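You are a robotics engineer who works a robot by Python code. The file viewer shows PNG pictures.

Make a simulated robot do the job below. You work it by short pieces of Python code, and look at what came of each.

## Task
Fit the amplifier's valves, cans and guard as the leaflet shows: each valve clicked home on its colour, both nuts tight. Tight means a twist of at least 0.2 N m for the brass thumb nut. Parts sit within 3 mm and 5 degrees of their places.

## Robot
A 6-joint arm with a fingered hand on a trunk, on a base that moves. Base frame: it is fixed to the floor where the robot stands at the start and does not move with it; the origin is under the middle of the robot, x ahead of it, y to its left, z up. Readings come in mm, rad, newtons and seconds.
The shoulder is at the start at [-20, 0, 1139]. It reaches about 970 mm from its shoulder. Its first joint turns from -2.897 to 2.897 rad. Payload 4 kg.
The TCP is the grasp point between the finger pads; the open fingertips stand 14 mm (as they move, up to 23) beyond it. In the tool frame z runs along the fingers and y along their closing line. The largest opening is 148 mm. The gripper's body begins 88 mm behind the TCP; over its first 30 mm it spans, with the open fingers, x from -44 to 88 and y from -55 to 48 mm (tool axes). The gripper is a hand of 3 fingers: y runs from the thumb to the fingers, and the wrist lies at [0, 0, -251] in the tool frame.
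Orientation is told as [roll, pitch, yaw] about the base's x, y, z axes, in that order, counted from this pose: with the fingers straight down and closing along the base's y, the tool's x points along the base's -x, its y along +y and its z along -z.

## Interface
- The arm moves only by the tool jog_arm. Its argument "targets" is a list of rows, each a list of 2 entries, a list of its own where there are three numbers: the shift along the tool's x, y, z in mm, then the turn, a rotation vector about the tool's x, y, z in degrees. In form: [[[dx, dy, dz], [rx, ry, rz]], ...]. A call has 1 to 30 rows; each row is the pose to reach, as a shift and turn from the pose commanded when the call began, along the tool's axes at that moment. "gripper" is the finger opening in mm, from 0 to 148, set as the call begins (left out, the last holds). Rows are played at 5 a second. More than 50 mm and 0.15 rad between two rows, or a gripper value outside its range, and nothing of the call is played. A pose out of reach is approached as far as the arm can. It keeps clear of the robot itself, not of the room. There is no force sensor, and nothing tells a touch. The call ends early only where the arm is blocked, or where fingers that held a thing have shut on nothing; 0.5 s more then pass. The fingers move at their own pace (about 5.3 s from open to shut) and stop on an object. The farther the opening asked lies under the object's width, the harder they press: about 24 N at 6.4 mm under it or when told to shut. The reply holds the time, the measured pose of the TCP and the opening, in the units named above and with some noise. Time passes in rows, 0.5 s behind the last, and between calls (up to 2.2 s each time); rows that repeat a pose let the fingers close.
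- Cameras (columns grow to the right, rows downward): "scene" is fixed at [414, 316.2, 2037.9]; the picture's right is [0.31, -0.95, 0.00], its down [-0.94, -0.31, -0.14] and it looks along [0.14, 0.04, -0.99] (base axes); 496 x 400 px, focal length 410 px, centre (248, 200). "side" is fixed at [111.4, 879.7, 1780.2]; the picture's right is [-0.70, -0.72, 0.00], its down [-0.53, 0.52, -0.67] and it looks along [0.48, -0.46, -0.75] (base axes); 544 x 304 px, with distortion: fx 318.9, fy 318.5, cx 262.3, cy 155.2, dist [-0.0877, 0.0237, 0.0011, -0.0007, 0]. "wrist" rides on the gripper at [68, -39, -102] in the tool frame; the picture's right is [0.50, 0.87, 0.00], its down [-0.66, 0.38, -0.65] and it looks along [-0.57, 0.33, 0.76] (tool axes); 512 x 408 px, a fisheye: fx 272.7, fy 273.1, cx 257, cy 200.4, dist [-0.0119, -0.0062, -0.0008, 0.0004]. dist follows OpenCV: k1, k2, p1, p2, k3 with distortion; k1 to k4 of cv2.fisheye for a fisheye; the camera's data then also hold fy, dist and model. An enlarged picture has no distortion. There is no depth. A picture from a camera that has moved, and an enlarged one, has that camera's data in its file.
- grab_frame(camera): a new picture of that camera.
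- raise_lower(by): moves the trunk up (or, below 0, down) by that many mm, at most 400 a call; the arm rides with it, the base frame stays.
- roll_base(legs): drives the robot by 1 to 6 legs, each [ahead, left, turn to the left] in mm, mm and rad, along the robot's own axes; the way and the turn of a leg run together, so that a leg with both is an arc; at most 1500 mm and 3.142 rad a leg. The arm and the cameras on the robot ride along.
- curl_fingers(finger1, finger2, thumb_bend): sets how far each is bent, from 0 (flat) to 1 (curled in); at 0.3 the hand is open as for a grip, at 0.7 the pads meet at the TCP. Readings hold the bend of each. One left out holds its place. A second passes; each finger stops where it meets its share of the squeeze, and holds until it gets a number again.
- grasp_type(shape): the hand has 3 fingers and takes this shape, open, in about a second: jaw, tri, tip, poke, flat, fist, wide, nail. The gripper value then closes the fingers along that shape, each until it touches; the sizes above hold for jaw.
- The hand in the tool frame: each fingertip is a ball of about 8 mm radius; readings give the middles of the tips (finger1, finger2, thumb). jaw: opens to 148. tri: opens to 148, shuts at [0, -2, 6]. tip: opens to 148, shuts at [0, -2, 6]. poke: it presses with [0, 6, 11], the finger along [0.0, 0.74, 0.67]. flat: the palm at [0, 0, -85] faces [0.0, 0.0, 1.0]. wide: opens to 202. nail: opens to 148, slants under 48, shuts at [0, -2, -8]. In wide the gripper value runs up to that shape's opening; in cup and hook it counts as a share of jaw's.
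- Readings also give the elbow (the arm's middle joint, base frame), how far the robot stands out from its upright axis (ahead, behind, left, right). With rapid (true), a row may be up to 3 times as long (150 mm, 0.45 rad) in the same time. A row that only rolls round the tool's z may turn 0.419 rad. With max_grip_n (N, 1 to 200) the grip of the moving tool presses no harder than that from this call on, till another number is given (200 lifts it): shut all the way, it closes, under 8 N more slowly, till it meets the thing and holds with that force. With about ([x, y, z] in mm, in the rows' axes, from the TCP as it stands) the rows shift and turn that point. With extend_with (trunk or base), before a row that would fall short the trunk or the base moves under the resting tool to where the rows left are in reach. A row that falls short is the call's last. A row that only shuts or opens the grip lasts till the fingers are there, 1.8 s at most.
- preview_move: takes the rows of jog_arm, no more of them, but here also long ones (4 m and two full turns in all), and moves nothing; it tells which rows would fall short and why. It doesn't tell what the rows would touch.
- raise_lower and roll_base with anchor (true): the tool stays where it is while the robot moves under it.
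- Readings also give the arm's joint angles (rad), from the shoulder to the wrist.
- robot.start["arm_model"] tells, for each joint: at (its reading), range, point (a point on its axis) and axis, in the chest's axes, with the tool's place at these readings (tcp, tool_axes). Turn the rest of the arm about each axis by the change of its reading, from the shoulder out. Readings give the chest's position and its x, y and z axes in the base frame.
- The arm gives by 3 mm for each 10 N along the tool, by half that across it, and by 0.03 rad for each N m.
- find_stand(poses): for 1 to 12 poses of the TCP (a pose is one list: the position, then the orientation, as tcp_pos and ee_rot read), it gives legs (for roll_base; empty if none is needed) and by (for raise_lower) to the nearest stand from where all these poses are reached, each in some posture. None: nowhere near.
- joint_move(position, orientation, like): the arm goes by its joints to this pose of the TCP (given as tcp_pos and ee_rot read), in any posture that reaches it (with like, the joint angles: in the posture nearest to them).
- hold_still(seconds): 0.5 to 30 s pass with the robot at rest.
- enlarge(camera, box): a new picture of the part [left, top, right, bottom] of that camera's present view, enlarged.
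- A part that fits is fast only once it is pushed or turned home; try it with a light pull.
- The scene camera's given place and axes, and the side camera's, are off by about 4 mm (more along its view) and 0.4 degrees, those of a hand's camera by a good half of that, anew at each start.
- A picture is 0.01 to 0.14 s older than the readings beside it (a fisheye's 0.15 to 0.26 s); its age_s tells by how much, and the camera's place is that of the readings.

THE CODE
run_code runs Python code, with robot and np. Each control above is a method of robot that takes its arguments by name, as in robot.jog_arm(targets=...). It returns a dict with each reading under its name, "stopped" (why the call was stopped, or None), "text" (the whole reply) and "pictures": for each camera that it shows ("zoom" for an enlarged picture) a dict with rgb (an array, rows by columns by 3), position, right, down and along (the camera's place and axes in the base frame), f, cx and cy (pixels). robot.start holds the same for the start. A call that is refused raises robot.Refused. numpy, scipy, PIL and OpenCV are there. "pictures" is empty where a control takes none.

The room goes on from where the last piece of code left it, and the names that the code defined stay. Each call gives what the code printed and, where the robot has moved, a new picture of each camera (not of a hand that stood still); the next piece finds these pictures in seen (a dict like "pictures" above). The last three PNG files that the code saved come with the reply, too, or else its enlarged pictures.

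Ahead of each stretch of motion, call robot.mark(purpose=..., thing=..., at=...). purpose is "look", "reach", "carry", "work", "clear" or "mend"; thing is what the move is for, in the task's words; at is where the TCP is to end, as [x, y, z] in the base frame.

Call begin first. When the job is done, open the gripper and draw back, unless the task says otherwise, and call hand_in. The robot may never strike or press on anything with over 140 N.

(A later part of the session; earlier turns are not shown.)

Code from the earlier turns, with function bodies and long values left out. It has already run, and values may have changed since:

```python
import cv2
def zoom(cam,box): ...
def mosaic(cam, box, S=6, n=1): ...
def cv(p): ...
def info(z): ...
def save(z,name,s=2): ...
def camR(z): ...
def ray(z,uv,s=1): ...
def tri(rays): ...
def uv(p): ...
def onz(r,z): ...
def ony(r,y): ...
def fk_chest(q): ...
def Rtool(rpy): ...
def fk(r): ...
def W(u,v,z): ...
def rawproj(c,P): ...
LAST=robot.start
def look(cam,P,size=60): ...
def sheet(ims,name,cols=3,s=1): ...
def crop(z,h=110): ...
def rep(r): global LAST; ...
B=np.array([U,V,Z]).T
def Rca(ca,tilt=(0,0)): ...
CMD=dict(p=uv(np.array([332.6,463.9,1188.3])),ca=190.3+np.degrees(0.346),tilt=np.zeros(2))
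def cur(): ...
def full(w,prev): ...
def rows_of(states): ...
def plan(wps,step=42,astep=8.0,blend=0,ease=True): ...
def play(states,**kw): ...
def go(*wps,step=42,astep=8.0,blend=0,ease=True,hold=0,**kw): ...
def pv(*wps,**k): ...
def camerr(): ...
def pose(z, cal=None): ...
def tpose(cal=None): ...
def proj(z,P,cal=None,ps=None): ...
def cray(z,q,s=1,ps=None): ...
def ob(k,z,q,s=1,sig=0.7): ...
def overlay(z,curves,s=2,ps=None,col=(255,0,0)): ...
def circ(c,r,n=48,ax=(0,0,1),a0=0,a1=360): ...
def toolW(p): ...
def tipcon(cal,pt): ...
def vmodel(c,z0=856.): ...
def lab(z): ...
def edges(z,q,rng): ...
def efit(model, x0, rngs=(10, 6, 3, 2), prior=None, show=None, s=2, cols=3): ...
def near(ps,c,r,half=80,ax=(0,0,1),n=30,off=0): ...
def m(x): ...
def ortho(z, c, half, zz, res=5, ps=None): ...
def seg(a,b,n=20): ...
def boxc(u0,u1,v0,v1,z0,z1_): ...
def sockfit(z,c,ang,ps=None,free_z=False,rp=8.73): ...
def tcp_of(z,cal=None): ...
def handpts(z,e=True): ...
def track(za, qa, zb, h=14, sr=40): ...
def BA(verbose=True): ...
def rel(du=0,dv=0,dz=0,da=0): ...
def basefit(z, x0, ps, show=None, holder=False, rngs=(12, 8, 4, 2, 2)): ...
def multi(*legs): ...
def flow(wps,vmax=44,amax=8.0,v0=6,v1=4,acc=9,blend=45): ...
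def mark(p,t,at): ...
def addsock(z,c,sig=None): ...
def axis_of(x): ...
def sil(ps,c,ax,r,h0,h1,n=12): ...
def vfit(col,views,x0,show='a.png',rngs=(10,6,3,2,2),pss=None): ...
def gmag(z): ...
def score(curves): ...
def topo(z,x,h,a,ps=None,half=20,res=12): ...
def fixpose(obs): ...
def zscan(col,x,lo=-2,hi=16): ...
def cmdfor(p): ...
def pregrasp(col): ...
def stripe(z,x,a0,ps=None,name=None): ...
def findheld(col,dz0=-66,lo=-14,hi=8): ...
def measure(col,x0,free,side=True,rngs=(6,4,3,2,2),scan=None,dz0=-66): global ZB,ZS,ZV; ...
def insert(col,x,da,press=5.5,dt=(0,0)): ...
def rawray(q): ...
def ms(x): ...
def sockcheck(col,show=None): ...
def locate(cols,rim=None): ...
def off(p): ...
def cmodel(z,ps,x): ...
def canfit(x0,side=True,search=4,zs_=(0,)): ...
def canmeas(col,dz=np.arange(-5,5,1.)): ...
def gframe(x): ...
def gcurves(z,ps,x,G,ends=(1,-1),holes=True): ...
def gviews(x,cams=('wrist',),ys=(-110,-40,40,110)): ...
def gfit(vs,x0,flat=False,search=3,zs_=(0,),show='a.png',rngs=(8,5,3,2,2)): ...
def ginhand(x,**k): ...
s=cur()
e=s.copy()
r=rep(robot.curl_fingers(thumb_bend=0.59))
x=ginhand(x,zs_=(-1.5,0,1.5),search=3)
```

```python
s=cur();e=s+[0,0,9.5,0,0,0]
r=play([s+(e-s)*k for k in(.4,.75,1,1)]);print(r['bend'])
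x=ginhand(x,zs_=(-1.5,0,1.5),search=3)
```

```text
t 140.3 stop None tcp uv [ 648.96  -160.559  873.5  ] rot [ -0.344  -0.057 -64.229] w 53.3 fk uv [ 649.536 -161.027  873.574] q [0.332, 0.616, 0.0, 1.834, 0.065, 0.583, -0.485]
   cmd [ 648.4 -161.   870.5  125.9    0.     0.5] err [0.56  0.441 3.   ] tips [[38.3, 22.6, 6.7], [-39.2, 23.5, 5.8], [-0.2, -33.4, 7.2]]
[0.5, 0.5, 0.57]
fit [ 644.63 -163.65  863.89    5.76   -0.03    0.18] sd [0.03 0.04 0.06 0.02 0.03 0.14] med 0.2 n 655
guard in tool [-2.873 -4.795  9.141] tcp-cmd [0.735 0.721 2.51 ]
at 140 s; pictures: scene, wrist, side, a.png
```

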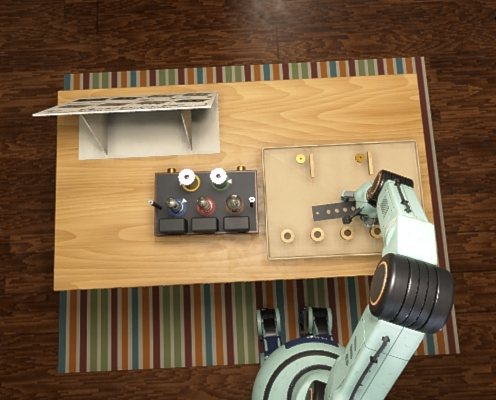

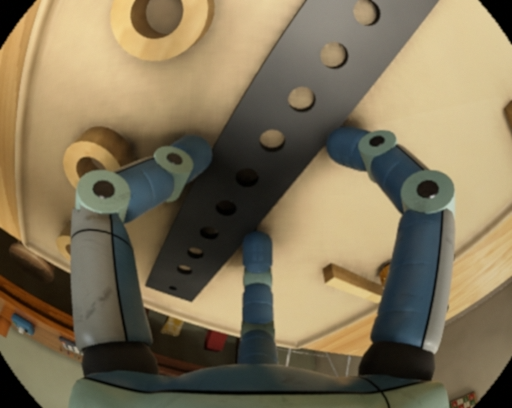

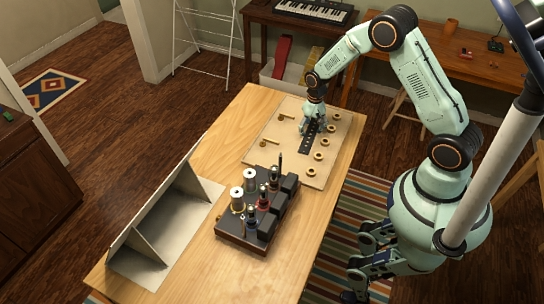

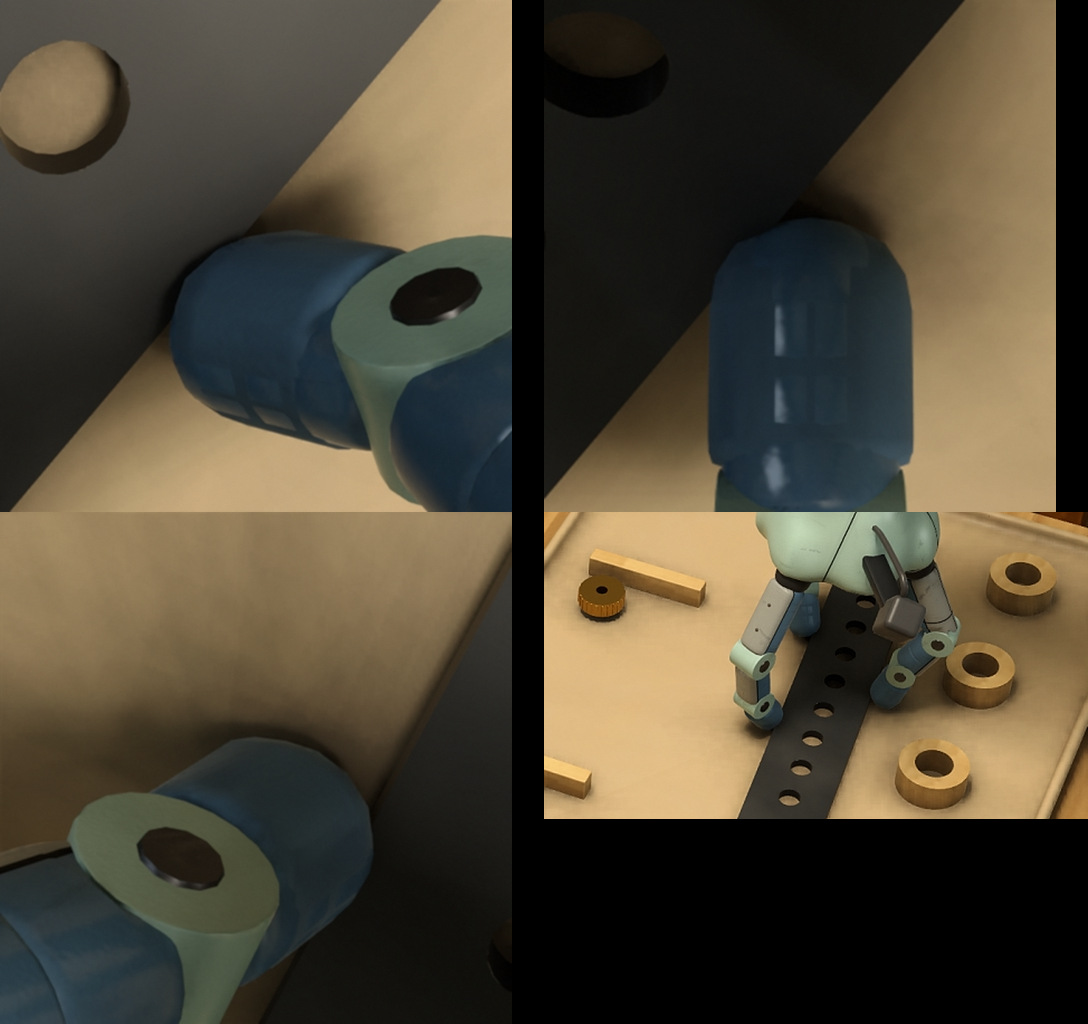

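```python
r=rep(robot.curl_fingers(thumb_bend=0.605));print(r['bend'],r['fingertips'],uv(np.array(r['tcp_pos']))-CMD['p'])
x=ginhand(x,zs_=(-1.5,0,1.5),search=3)
mark('carry','guard',(659,283,1030))
r=go(rel(0,0,7),step=2.5,ease=False);print(r['bend'])
x=ginhand(x,zs_=np.arange(-1.5,7,1))
```

```text
t 141.3 stop None tcp uv [ 648.381 -160.989  874.1  ] rot [ -0.745  -0.115 -64.343] w 46.5 fk uv [ 647.467 -161.16   873.538] q [0.332, 0.618, 0.0, 1.831, 0.059, 0.593, -0.482]
[0.5, 0.49, 0.6] [[38.5, 24.1, 6.9], [-39.0, 23.4, 6.8], [1.1, -22.5, 5.1]] [-0.019  0.011  3.6  ]
fit [ 646.33 -163.19  863.89    5.83    0.09    0.13] sd [0.03 0.04 0.06 0.02 0.03 0.13] med 0.2 n 637
guard in tool [-3.283 -2.329  9.757] tcp-cmd [-0.     1.324  3.13 ]
t 142.8 stop None tcp uv [ 647.768 -161.513  877.2  ] rot [ -0.573   0.057 -64.4  ] w 43.3 fk uv [ 647.087 -160.612  876.217] q [0.333, 0.609, 0.0, 1.838, 0.063, 0.593, -0.487]
   cmd [ 648.4 -161.   877.5  125.9    0.     0.5] err [-0.632 -0.513 -0.3  ] tips [[38.8, 24.5, 7.7], [-39.8, 23.6, 7.3], [-0.5, -18.5, 2.7]]
[0.49, 0.49, 0.62]
fit [ 647.31 -163.58  864.78    5.62    0.09    0.16] sd [0.03 0.04 0.06 0.02 0.03 0.13] med 0.2 n 633
guard in tool [-3.395 -1.23  13.052] tcp-cmd [-0.115  0.935  0.327]
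at 143 s; pictures: scene, wrist, side, a.png
```

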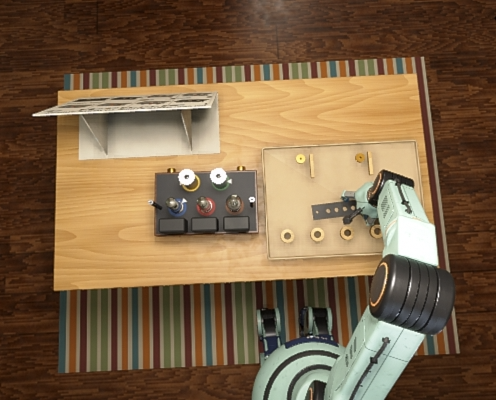

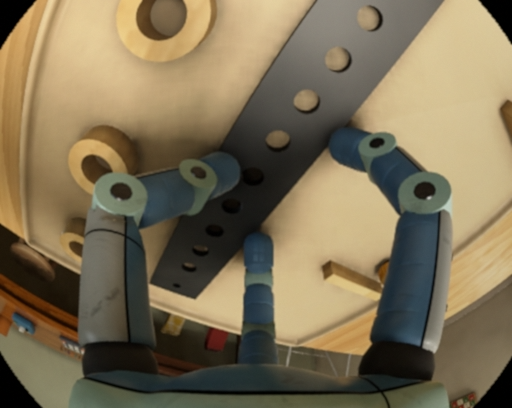

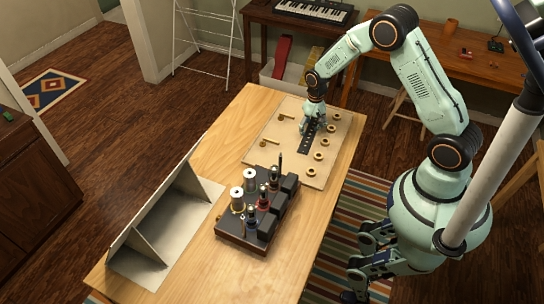

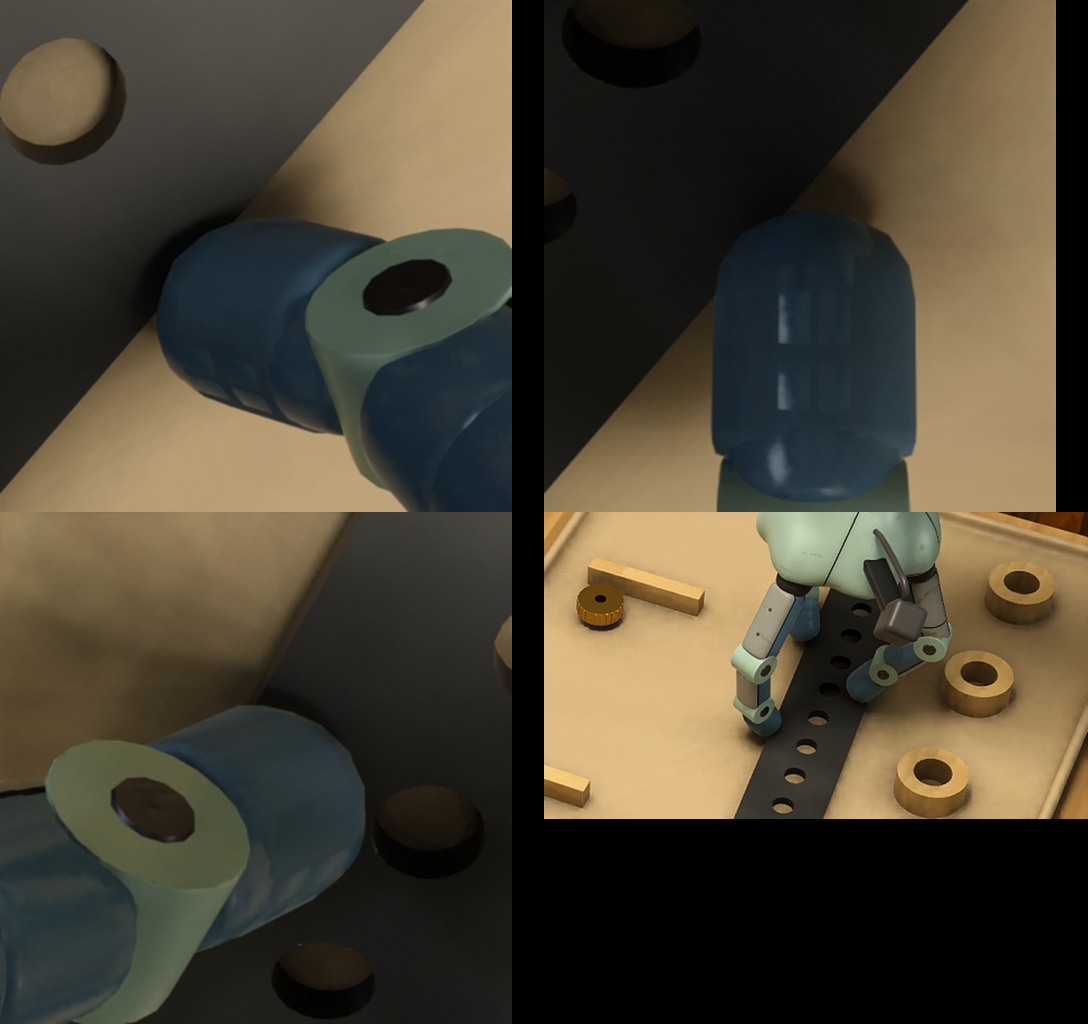

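```python
mark('mend','guard',(646,-141,880))
r=go(rel(0,0,40,-15),step=16,gripper=77)
r=rep(robot.grasp_type(shape='nail'))
ga=np.radians(5.65);e1=np.array([np.cos(ga),np.sin(ga),0]);e2=np.array([-np.sin(ga),np.cos(ga),0])
TI=10*e1[:2];Rg=B.T@Rca(35.65,TI)
GC=np.array([646.8,-163.6,866.3])
g=GC+5*e2-Rg@[0,18,-2.7];print(g,g+Rg@[0,-36,-2.7])
st=flow([(g[0],g[1],912,35.65,*TI),(g[0],g[1],g[2]+12,35.65,*TI)],v0=8,v1=2)
print(len(st),robot.preview_move(targets=rows_of(st))['text'])
r=play(st,gripper=56,max_grip_n=10)
def ginhand(x,**k):
    vs=gviews(x,ys=(-90,-20,60));x=gfit(vs,x,show=None,**k);tp,Rt=tcp_of(vs[0]);tp=tp+Rt@[-1.04,.6,0]
    print('guard in tool',Rt.T@(x[:3]-tp),'tcp-cmd',tp-CMD['p']);print('tips in guard',[(gframe(x).T@(tp+Rt@t-x[:3])).round(1) for t in LAST['fingertips']])
    sheet([look('wrist',toolW(t),55) for t in LAST['fingertips']]+[look('side',toolW([0,0,0]),80)],'a.png',2);return x
x=ginhand(x,zs_=(-1.5,0,1.5),flat=True)
```

```text
t 144.2 stop None tcp uv [ 649.336 -160.693  917.5  ] rot [ -0.401   0.    -79.297] w 77.0 fk uv [ 647.822 -161.839  916.221] q [0.339, 0.531, 0.0, 1.833, 0.061, 0.674, -0.223]
   cmd [ 648.4 -161.   917.5  110.9    0.     0.5] err [0.936 0.307 0.   ] tips [[39.7, 22.8, 5.8], [-40.4, 22.4, 5.4], [-0.3, -46.1, 6.4]]
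t 145.1 stop None tcp uv [ 649.336 -160.693  917.3  ] rot [ -0.401   0.    -79.297] w 141.0 fk uv [ 648.22  -160.882  916.282] q [0.337, 0.531, 0.0, 1.833, 0.061, 0.674, -0.223]
[ 644.516 -140.517  866.767] [ 641.072 -105.703  875.677]
16 every row is in reach
fingertips at the last pose, as now bent (base frame): [[736.0, 80.0, 866.0], [608.0, 20.0, 866.0], [620.0, 158.0, 887.0]]
t 148.7 stop None tcp uv [ 643.837 -140.455  879.3  ] rot [ -10.027    0.    -154.24 ] w 55.3 fk uv [ 643.583 -141.151  878.253] q [0.379, 0.627, 0.0, 1.81, 0.311, 0.702, 0.845]
   cmd [ 644.516 -140.517  878.767   35.65     9.951    0.985] err [-0.68   0.062  0.533] tips [[31.2, 18.4, -4.4], [-31.1, 17.7, -2.2], [0.2, -35.9, -4.4]]
fit [ 645.91 -163.36  863.99    5.12   -0.11   -0.31] sd [0.03 0.04 0.07 0.03 0.05 0.11] med 0.19 n 513
guard in tool [-1.179 24.76  11.079] tcp-cmd [ 0.207 -0.37   0.418]
tips in guard [array([32.4,  4.1, 16.2]), array([-29.9,   4.2,  14.5]), array([ 0.6, 57. , 25.9])]
at 149 s; pictures: scene, wrist, side, a.png
```

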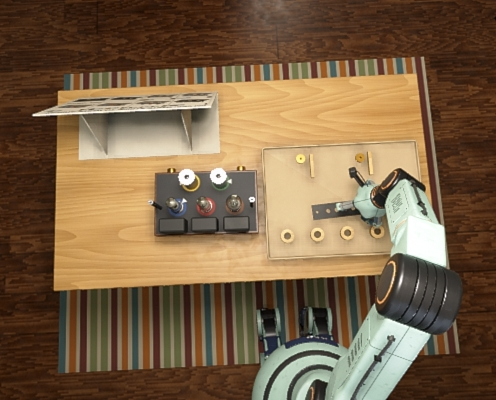

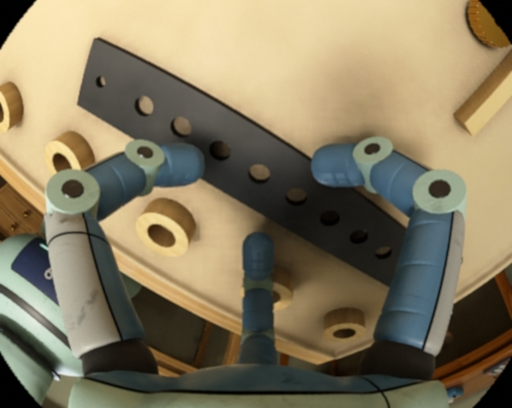

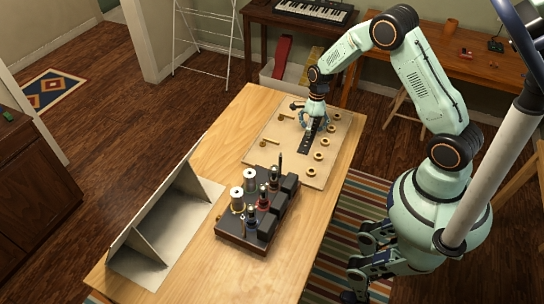

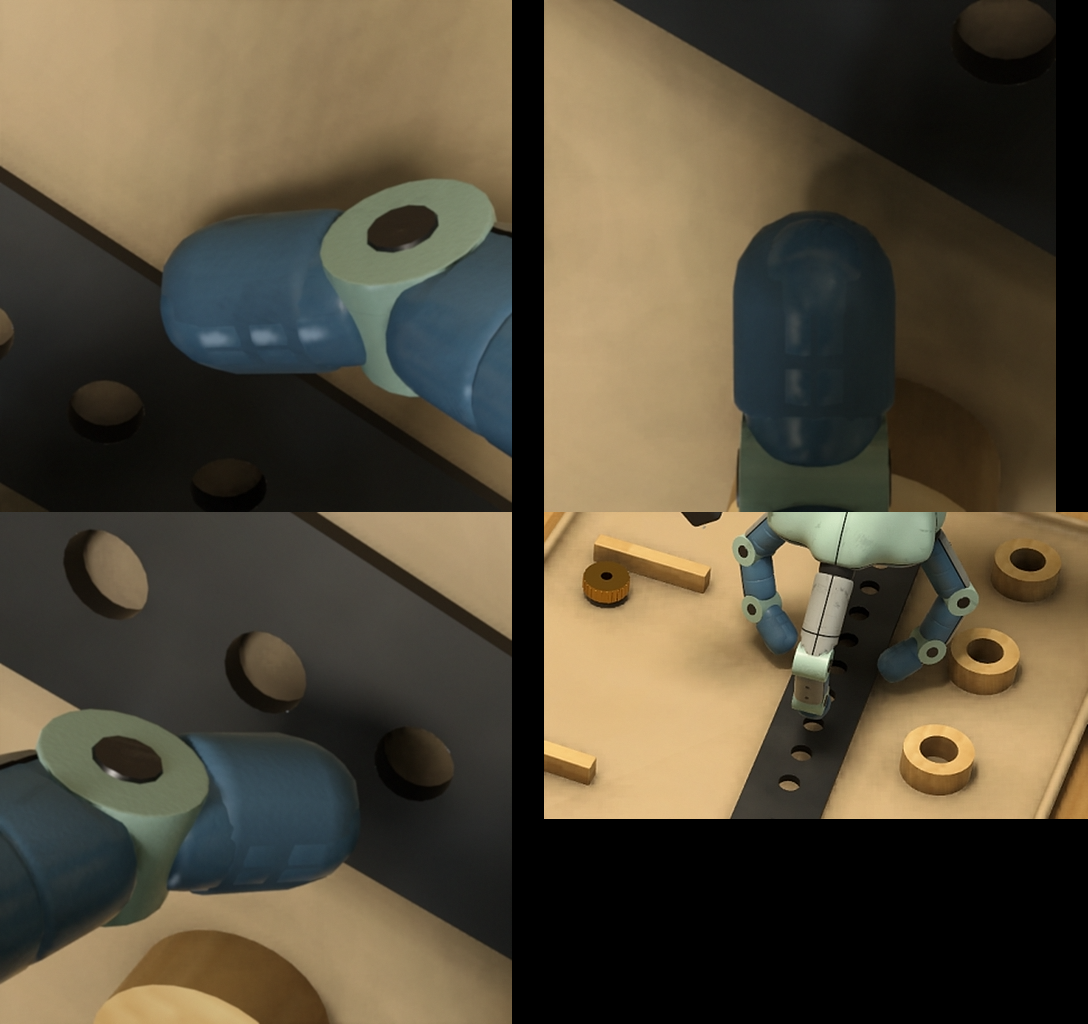

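```python
mark('reach','guard',rel(0,0,-15))
r=go(rel(-1.1,0.5,-6,-0.5),rel(-1.1,0.5,-15,-0.5),step=4,ease=False)
x=ginhand(x,zs_=(-1.5,0,1.5),flat=True)
```

```text
t 150.0 stop None tcp uv [ 643.467 -140.004  865.4  ] rot [  -9.855   -0.057 -154.813] w 55.1 fk uv [ 642.773 -139.949  865.98 ] q [0.375, 0.649, 0.0, 1.815, 0.319, 0.672, 0.843]
   cmd [ 643.416 -140.017  863.767   35.15     9.951    0.985] err [0.051 0.013 1.633] tips [[31.0, 17.7, -4.7], [-31.2, 17.7, -3.6], [0.2, -35.9, -4.4]]
fit [ 646.53 -163.2   865.49    5.04   -0.02   -0.27] sd [0.04 0.04 0.06 0.03 0.05 0.1 ] med 0.06 n 494
guard in tool [ 0.666 23.826 -2.232] tcp-cmd [0.181 0.495 3.644]
tips in guard [array([30.3,  5.8,  3.3]), array([-31.9,   5.6,   2.6]), array([-0.8, 58.4, 12.5])]
at 150 s; pictures: scene, wrist, side, a.png
```

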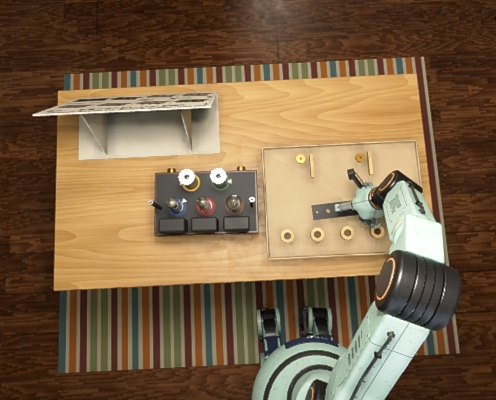

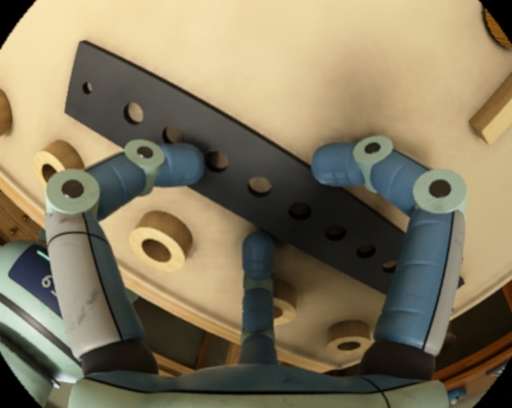

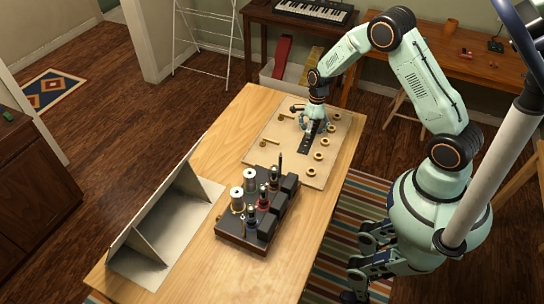

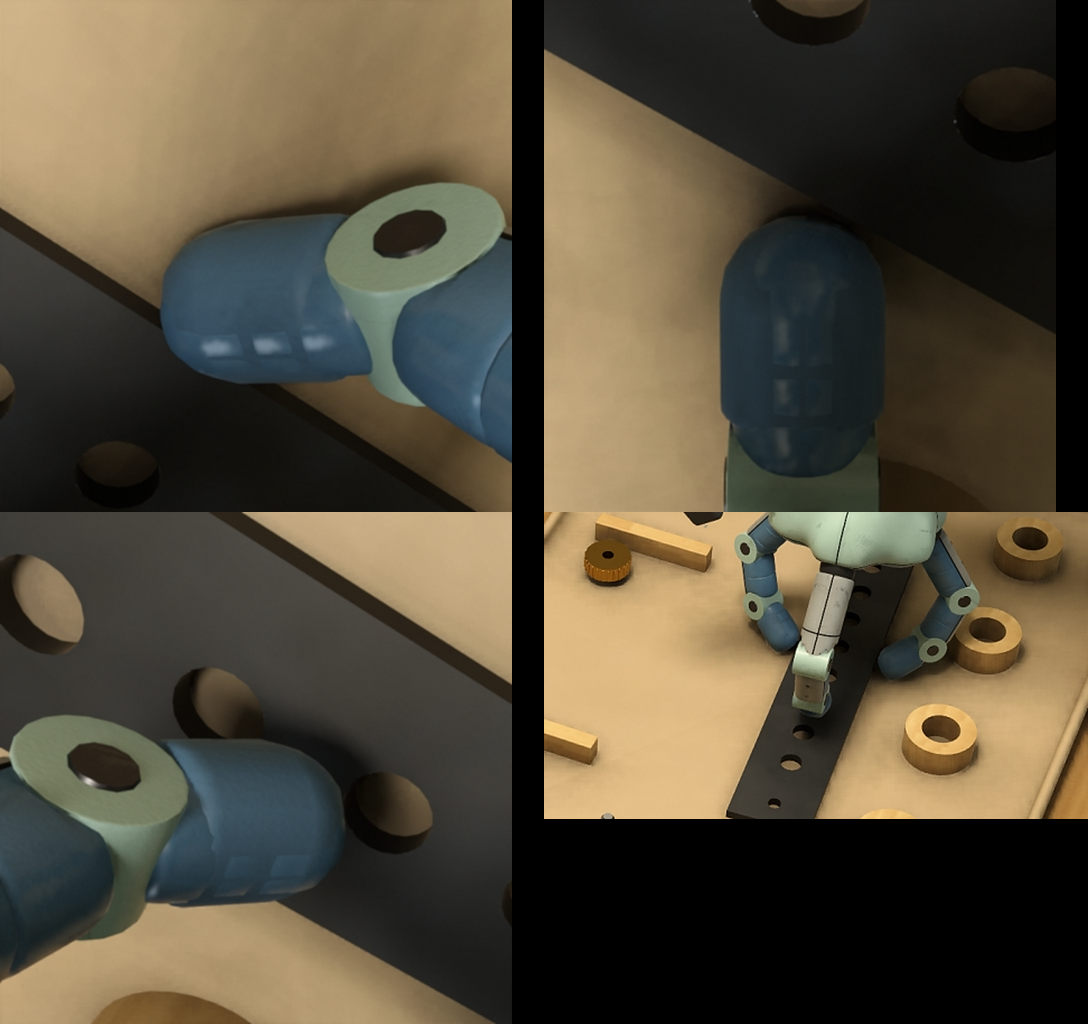

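```python
s=cur()
r=play([s+[0.4,0,-h,0,0,0] for h in(4,5,5)],gripper=46)
x=ginhand(x,zs_=(-1.5,0,1.5))
```

```text
t 151.1 stop None tcp uv [ 644.059 -140.428  862.4  ] rot [  -9.568    0.172 -154.813] w 44.3 fk uv [ 643.821 -141.31   861.646] q [0.375, 0.658, 0.0, 1.813, 0.321, 0.66, 0.84]
   cmd [ 643.816 -140.017  858.767   35.15     9.951    0.985] err [ 0.242 -0.411  3.633] tips [[27.6, 14.8, -6.9], [-28.4, 14.5, -6.8], [0.2, -28.2, -7.1]]
fit [ 646.52 -162.54  863.29    5.13   -0.     -0.26] sd [0.03 0.04 0.05 0.03 0.04 0.09] med 0.06 n 510
guard in tool [ 0.183 21.784 -5.977] tcp-cmd [ 0.368 -0.164  2.302]
tips in guard [array([27.4,  6.9,  2. ]), array([-28.6,   6.8,   2.1]), array([-0.3, 49.1,  9.5])]
at 151 s; pictures: scene, wrist, side, a.png
```

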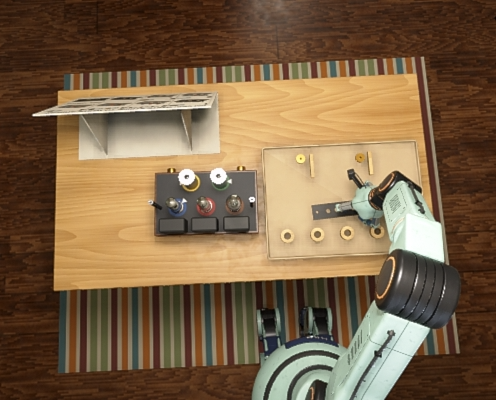

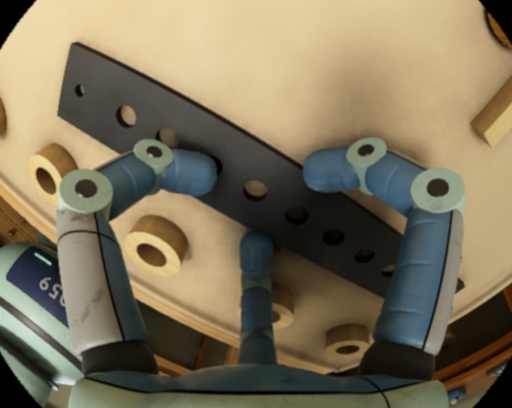

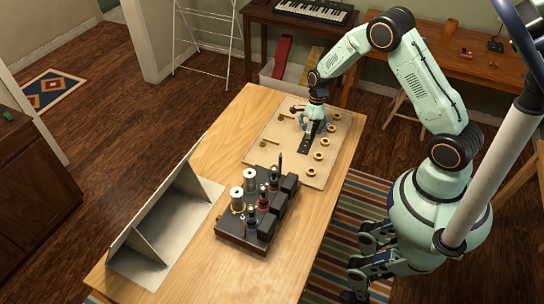

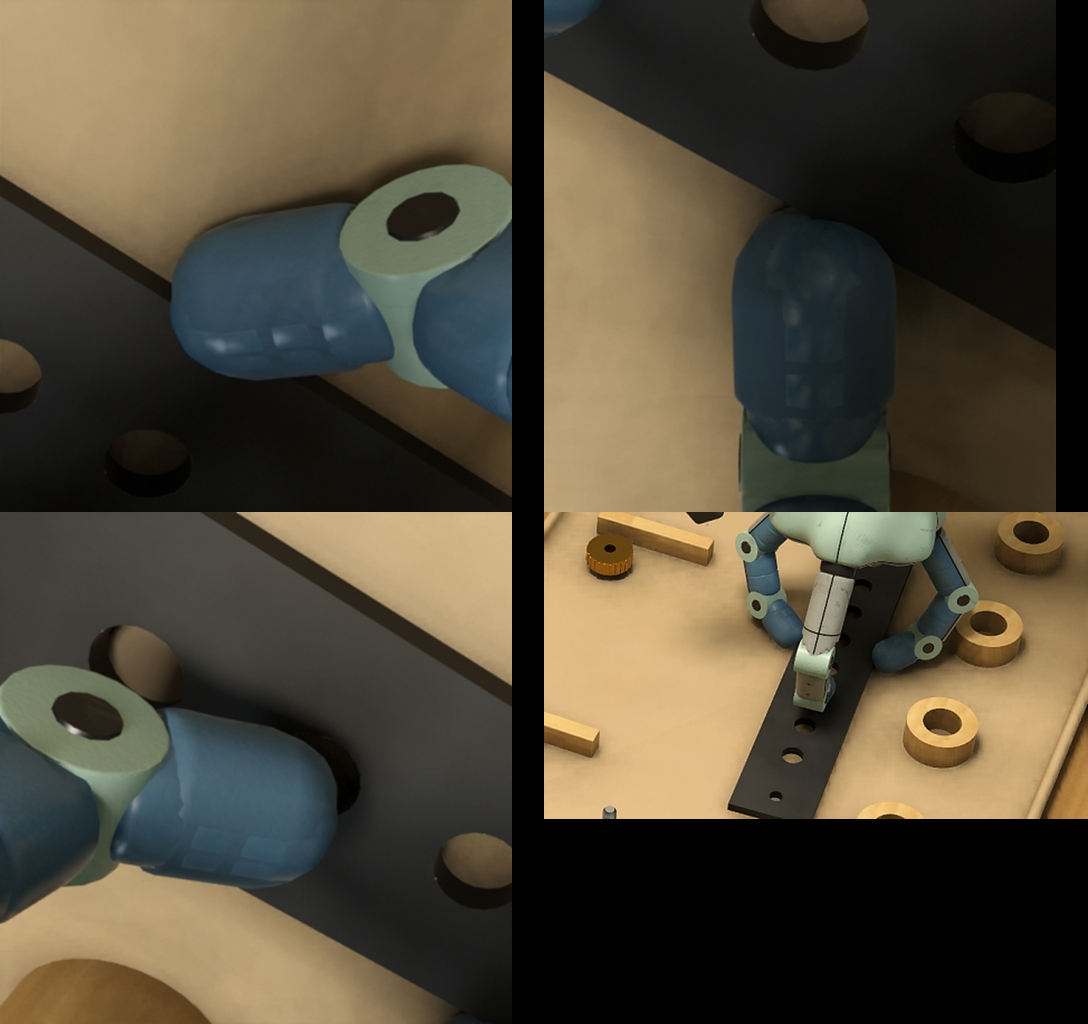

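```python
mark('carry','guard',(654,302,1025))
r=go(rel(0,0,8),step=2.7,ease=False,hold=1);print(r['bend'])
x=ginhand(x,zs_=np.arange(-1.5,8,1))
```

```text
t 152.4 stop None tcp uv [ 645.23  -138.936  867.7  ] rot [ -10.027    0.    -154.756] w 47.4 fk uv [ 643.752 -139.758  866.838] q [0.375, 0.648, 0.0, 1.813, 0.321, 0.675, 0.841]
   cmd [ 643.816 -140.017  866.767   35.15     9.951    0.985] err [1.414 1.081 0.933] tips [[25.7, 15.4, -9.1], [-26.6, 15.8, -7.8], [-0.2, -30.9, -8.2]]
[0.62, 0.62, 0.5]
fit [ 647.37 -163.92  864.82    4.99    0.01   -0.31] sd [0.03 0.04 0.05 0.02 0.04 0.09] med 0.06 n 504
guard in tool [-0.107 24.521 -1.508] tcp-cmd [1.318 0.404 0.846]
tips in guard [array([25.8,  7.9,  8.9]), array([-26.5,   7.2,   7.8]), array([-0.5, 53.4, 16.3])]
at 152 s; pictures: scene, wrist, side, a.png
```

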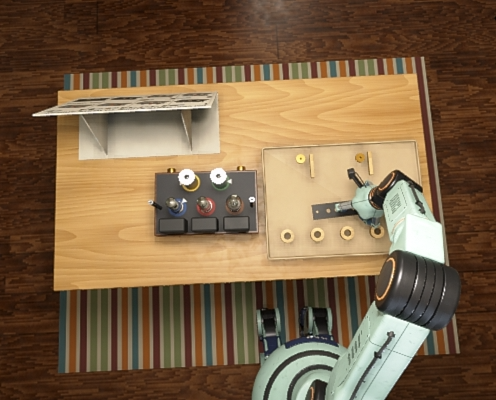

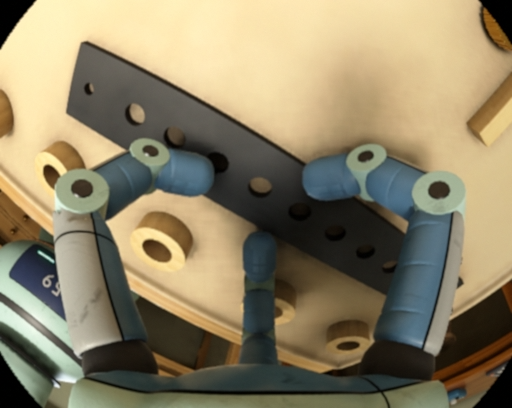

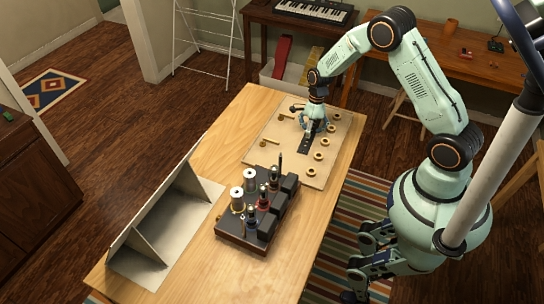

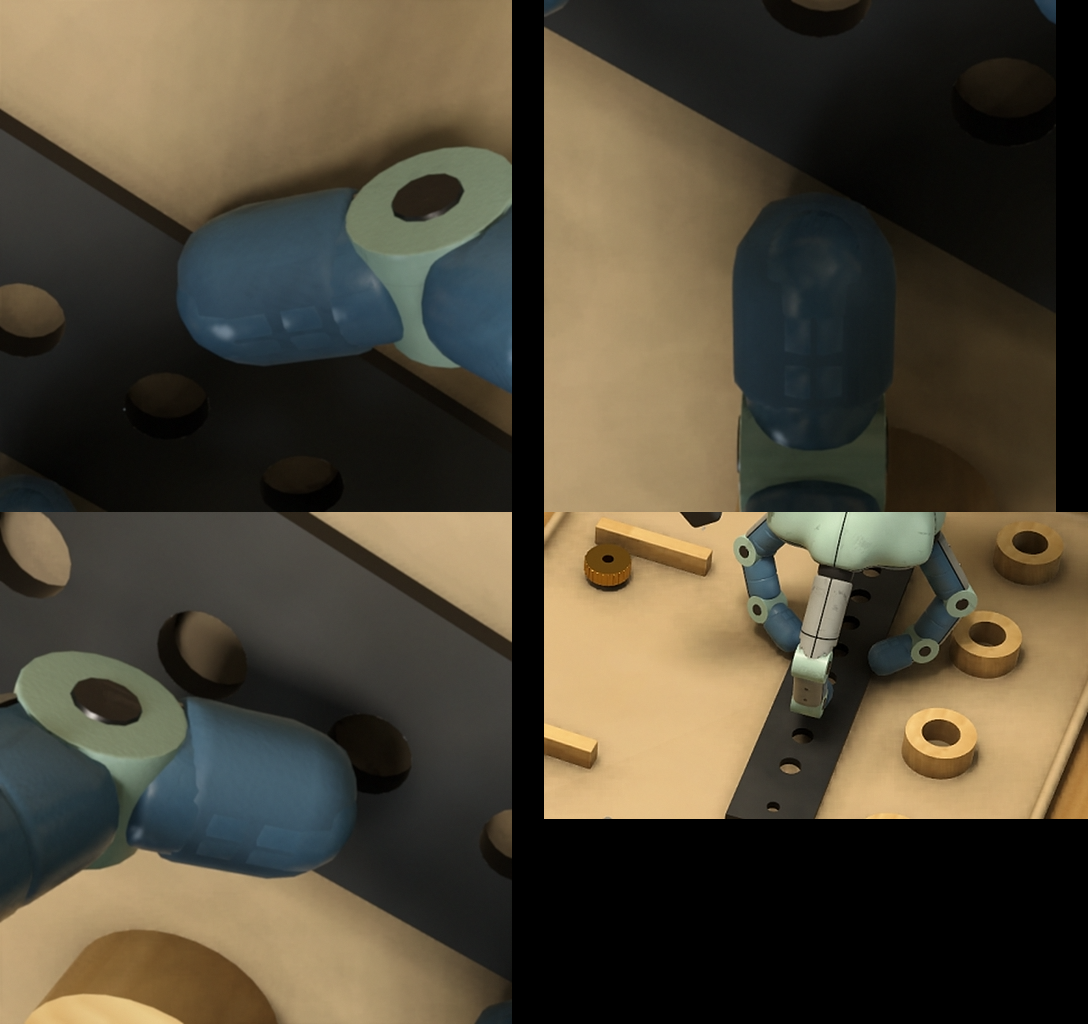

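```python
def br(z,g=.55): im=(z['rgb'] if isinstance(z,dict) else z)/255.;return (255*(im/np.percentile(im,99.5)).clip(0,1)**g).astype(np.uint8)
t=LAST['fingertips']
ims=[br(look('wrist',toolW(a),20)) for a in t]
zs=look('side',toolW(t[1]),30);ims.append(cv2.resize(br(crop(zs,64)),None,fx=4,fy=4,interpolation=cv2.INTER_CUBIC))
zs=look('scene',toolW(t[2]),30);ims.append(cv2.resize(br(crop(zs,85)),None,fx=3,fy=3,interpolation=cv2.INTER_CUBIC))
zs=look('side',W(520,110,862),30);ims.append(cv2.resize(crop(zs,85),None,fx=3,fy=3,interpolation=cv2.INTER_CUBIC))
sheet(ims,'a.png',3)
for q,w_ in zip([(149,151),(82,189)],(8.5,9.5)):
    p,d=rawray(q);P_=p+d*(w_-1.04-p[0])/d[0];print(-P_[1]+.6,P_[2])
```

```text
52.13949839687781 -17.465145331456966
64.32434780751028 -48.74731617369583
at 152 s; pictures: a.png
```

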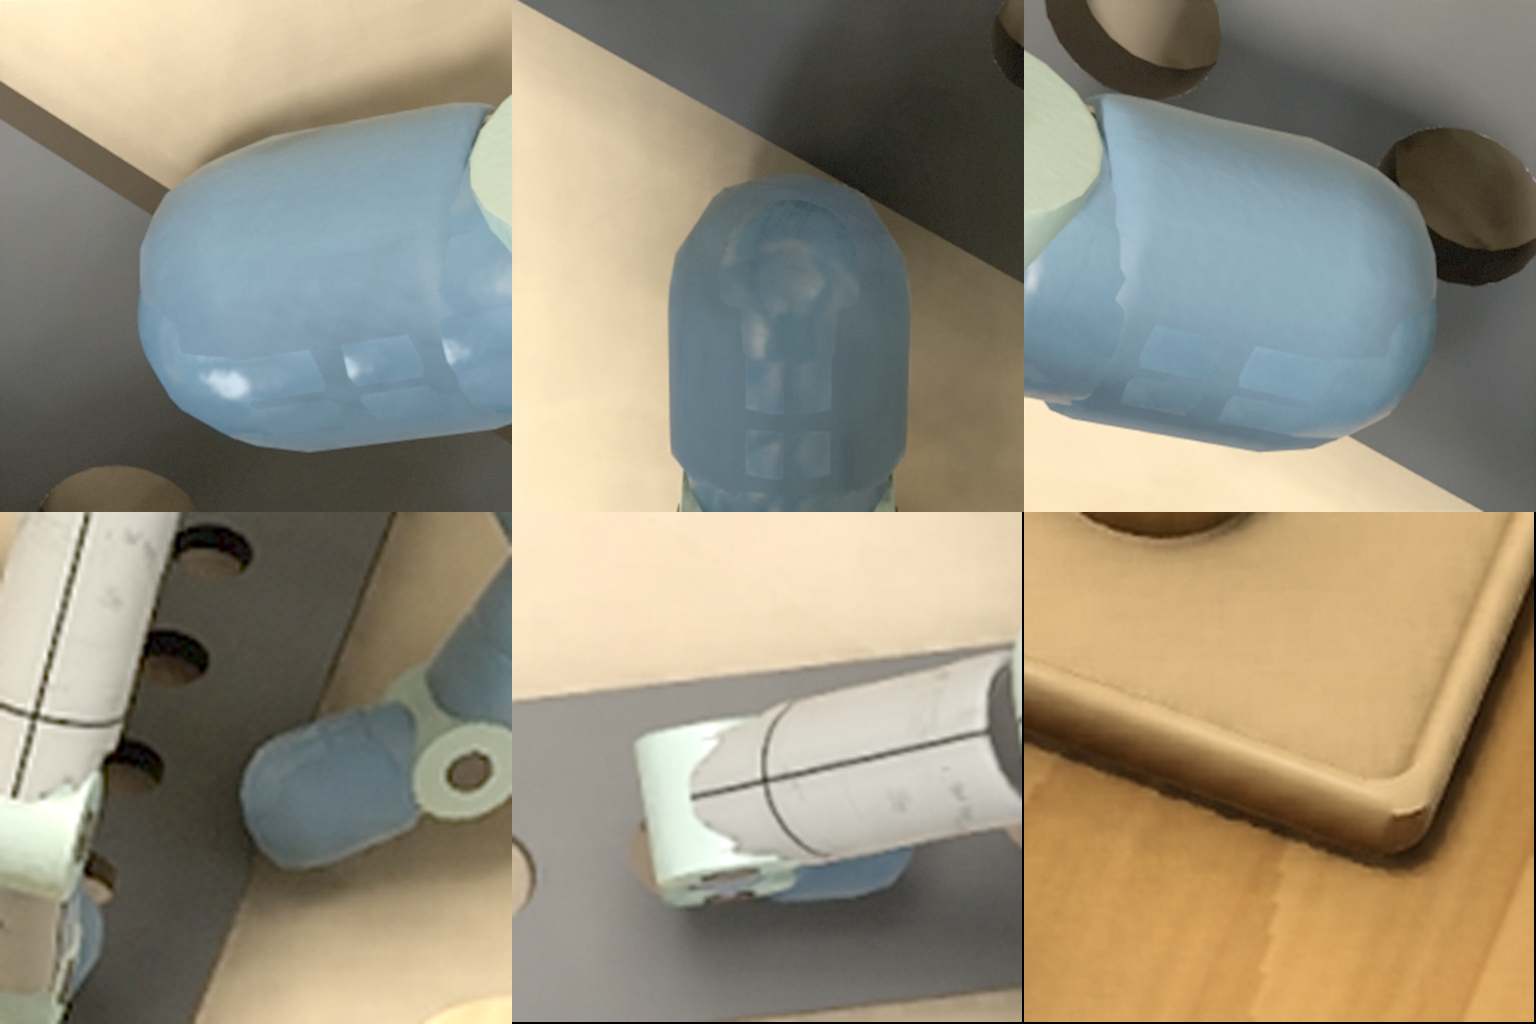

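```python
mark('mend','guard',rel(0,0,-6))
s=cur()
r=play([s+[0,0,dz,0,0,0] for dz in(1,1,-2,-4)],gripper=55)
s=cur()
r=play([s+[0,0,-h,0,0,0] for h in(4,6,6.5,6.5,6.5,6.5,6.5,6.5)],gripper=0,max_grip_n=14);print(r['bend'])
x=ginhand(x,zs_=np.arange(-1.5,5,1))
```

```text
t 153.7 stop None tcp uv [ 643.675 -140.61   865.8  ] rot [  -9.912    0.    -154.756] w 54.0 fk uv [ 643.065 -140.162  864.437] q [0.375, 0.653, 0.0, 1.813, 0.319, 0.67, 0.843]
   cmd [ 643.816 -140.017  862.767   35.15     9.951    0.985] err [-0.141 -0.592  3.033] tips [[31.0, 16.1, -5.0], [-30.7, 16.6, -4.4], [-0.5, -35.9, -3.4]]
t 155.4 stop None tcp uv [ 643.54  -140.986  857.8  ] rot [  -9.912    0.115 -154.87 ] w 41.1 fk uv [ 643.626 -141.86   858.365] q [0.377, 0.665, 0.0, 1.812, 0.326, 0.656, 0.834]
   cmd [ 643.816 -140.017  856.267   35.15     9.951    0.985] err [-0.276 -0.969  1.533] tips [[28.3, 10.9, -9.5], [-27.3, 11.2, -10.2], [0.0, -22.4, -9.9]]
[0.62, 0.63, 0.55]
fit [ 645.94 -160.07  864.84    4.62    0.07   -0.29] sd [0.04 0.04 0.06 0.03 0.04 0.1 ] med 0.1 n 493
guard in tool [ 0.074 17.698 -8.905] tcp-cmd [ 0.279 -1.18   2.839]
tips in guard [array([28.1,  7. ,  1.7]), array([-27.5,   5.8,   2.4]), array([-0.6, 39.3,  7.8])]
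at 159 s; pictures: scene, wrist, side, a.png
```

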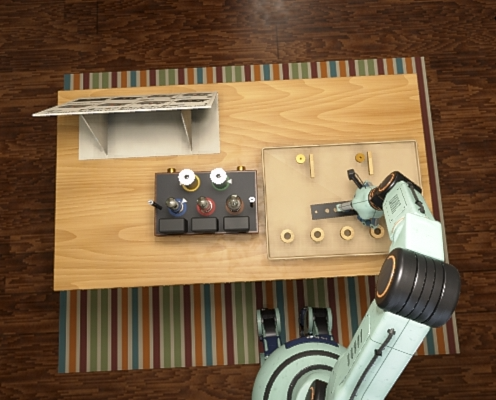

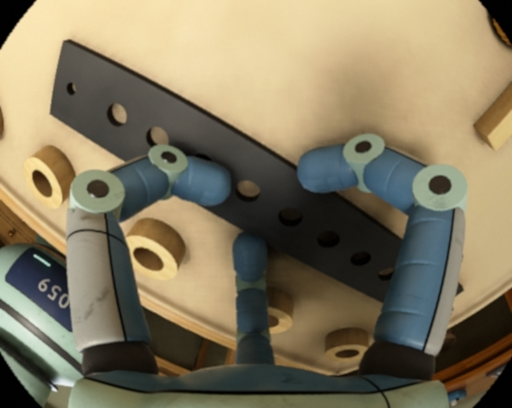

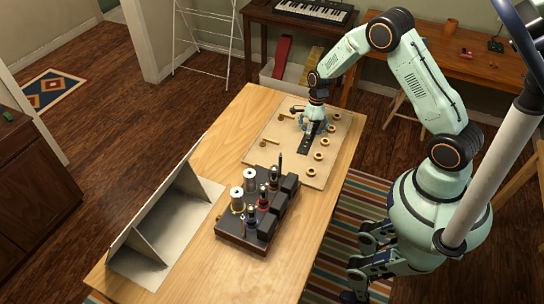

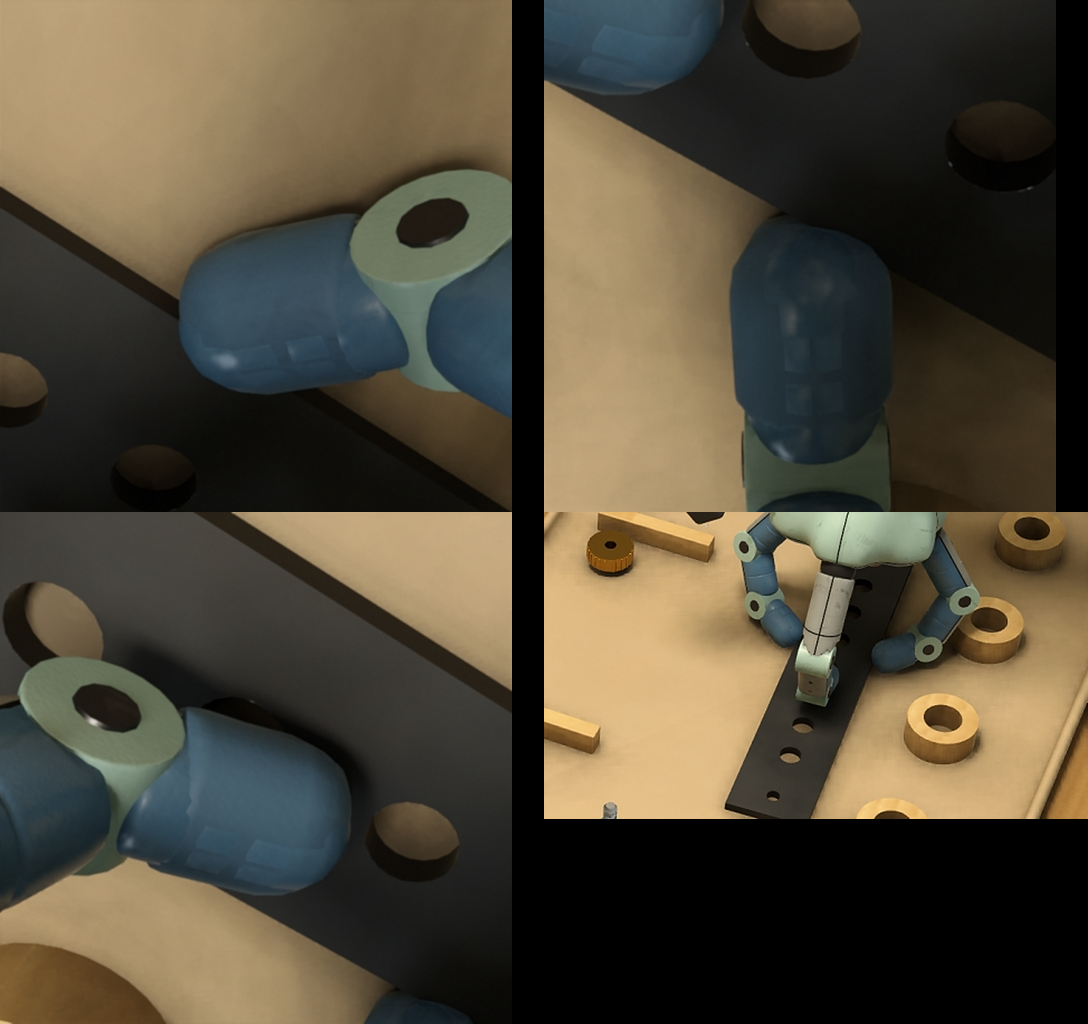

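```python
mark('carry','guard',(654,298,1025))
r=go(rel(0,0,9),step=3,ease=False,hold=1);print(r['bend'])
x=ginhand(x,zs_=np.arange(-1.5,10,1))
zs=look('side',W(*x[:3]),260);save(zs,'b.png',2)
```

```text
t 160.3 stop None tcp uv [ 643.447 -139.466  864.4  ] rot [  -9.912    0.    -154.756] w 40.7 fk uv [ 643.434 -139.228  864.261] q [0.375, 0.653, 0.0, 1.813, 0.325, 0.672, 0.84]
   cmd [ 643.816 -140.017  865.267   35.15     9.951    0.985] err [-0.369  0.551 -0.867] tips [[27.5, 11.1, -9.1], [-29.1, 10.5, -9.5], [0.0, -22.4, -9.9]]
[0.62, 0.63, 0.55]
fit [ 646.95 -161.93  867.51    4.3     0.61    2.04] sd [0.1  0.13 0.19 0.06 0.11 0.29] med 0.82 n 281
guard in tool [ 0.717 21.624 -6.943] tcp-cmd [ 0.246  0.415 -0.83 ]
tips in guard [array([26.4, 10.6,  4.7]), array([-30.2,   9.9,   3.3]), array([-2. , 43. ,  9.9])]
at 165 s; pictures: scene, wrist, side, a.png, b.png
```

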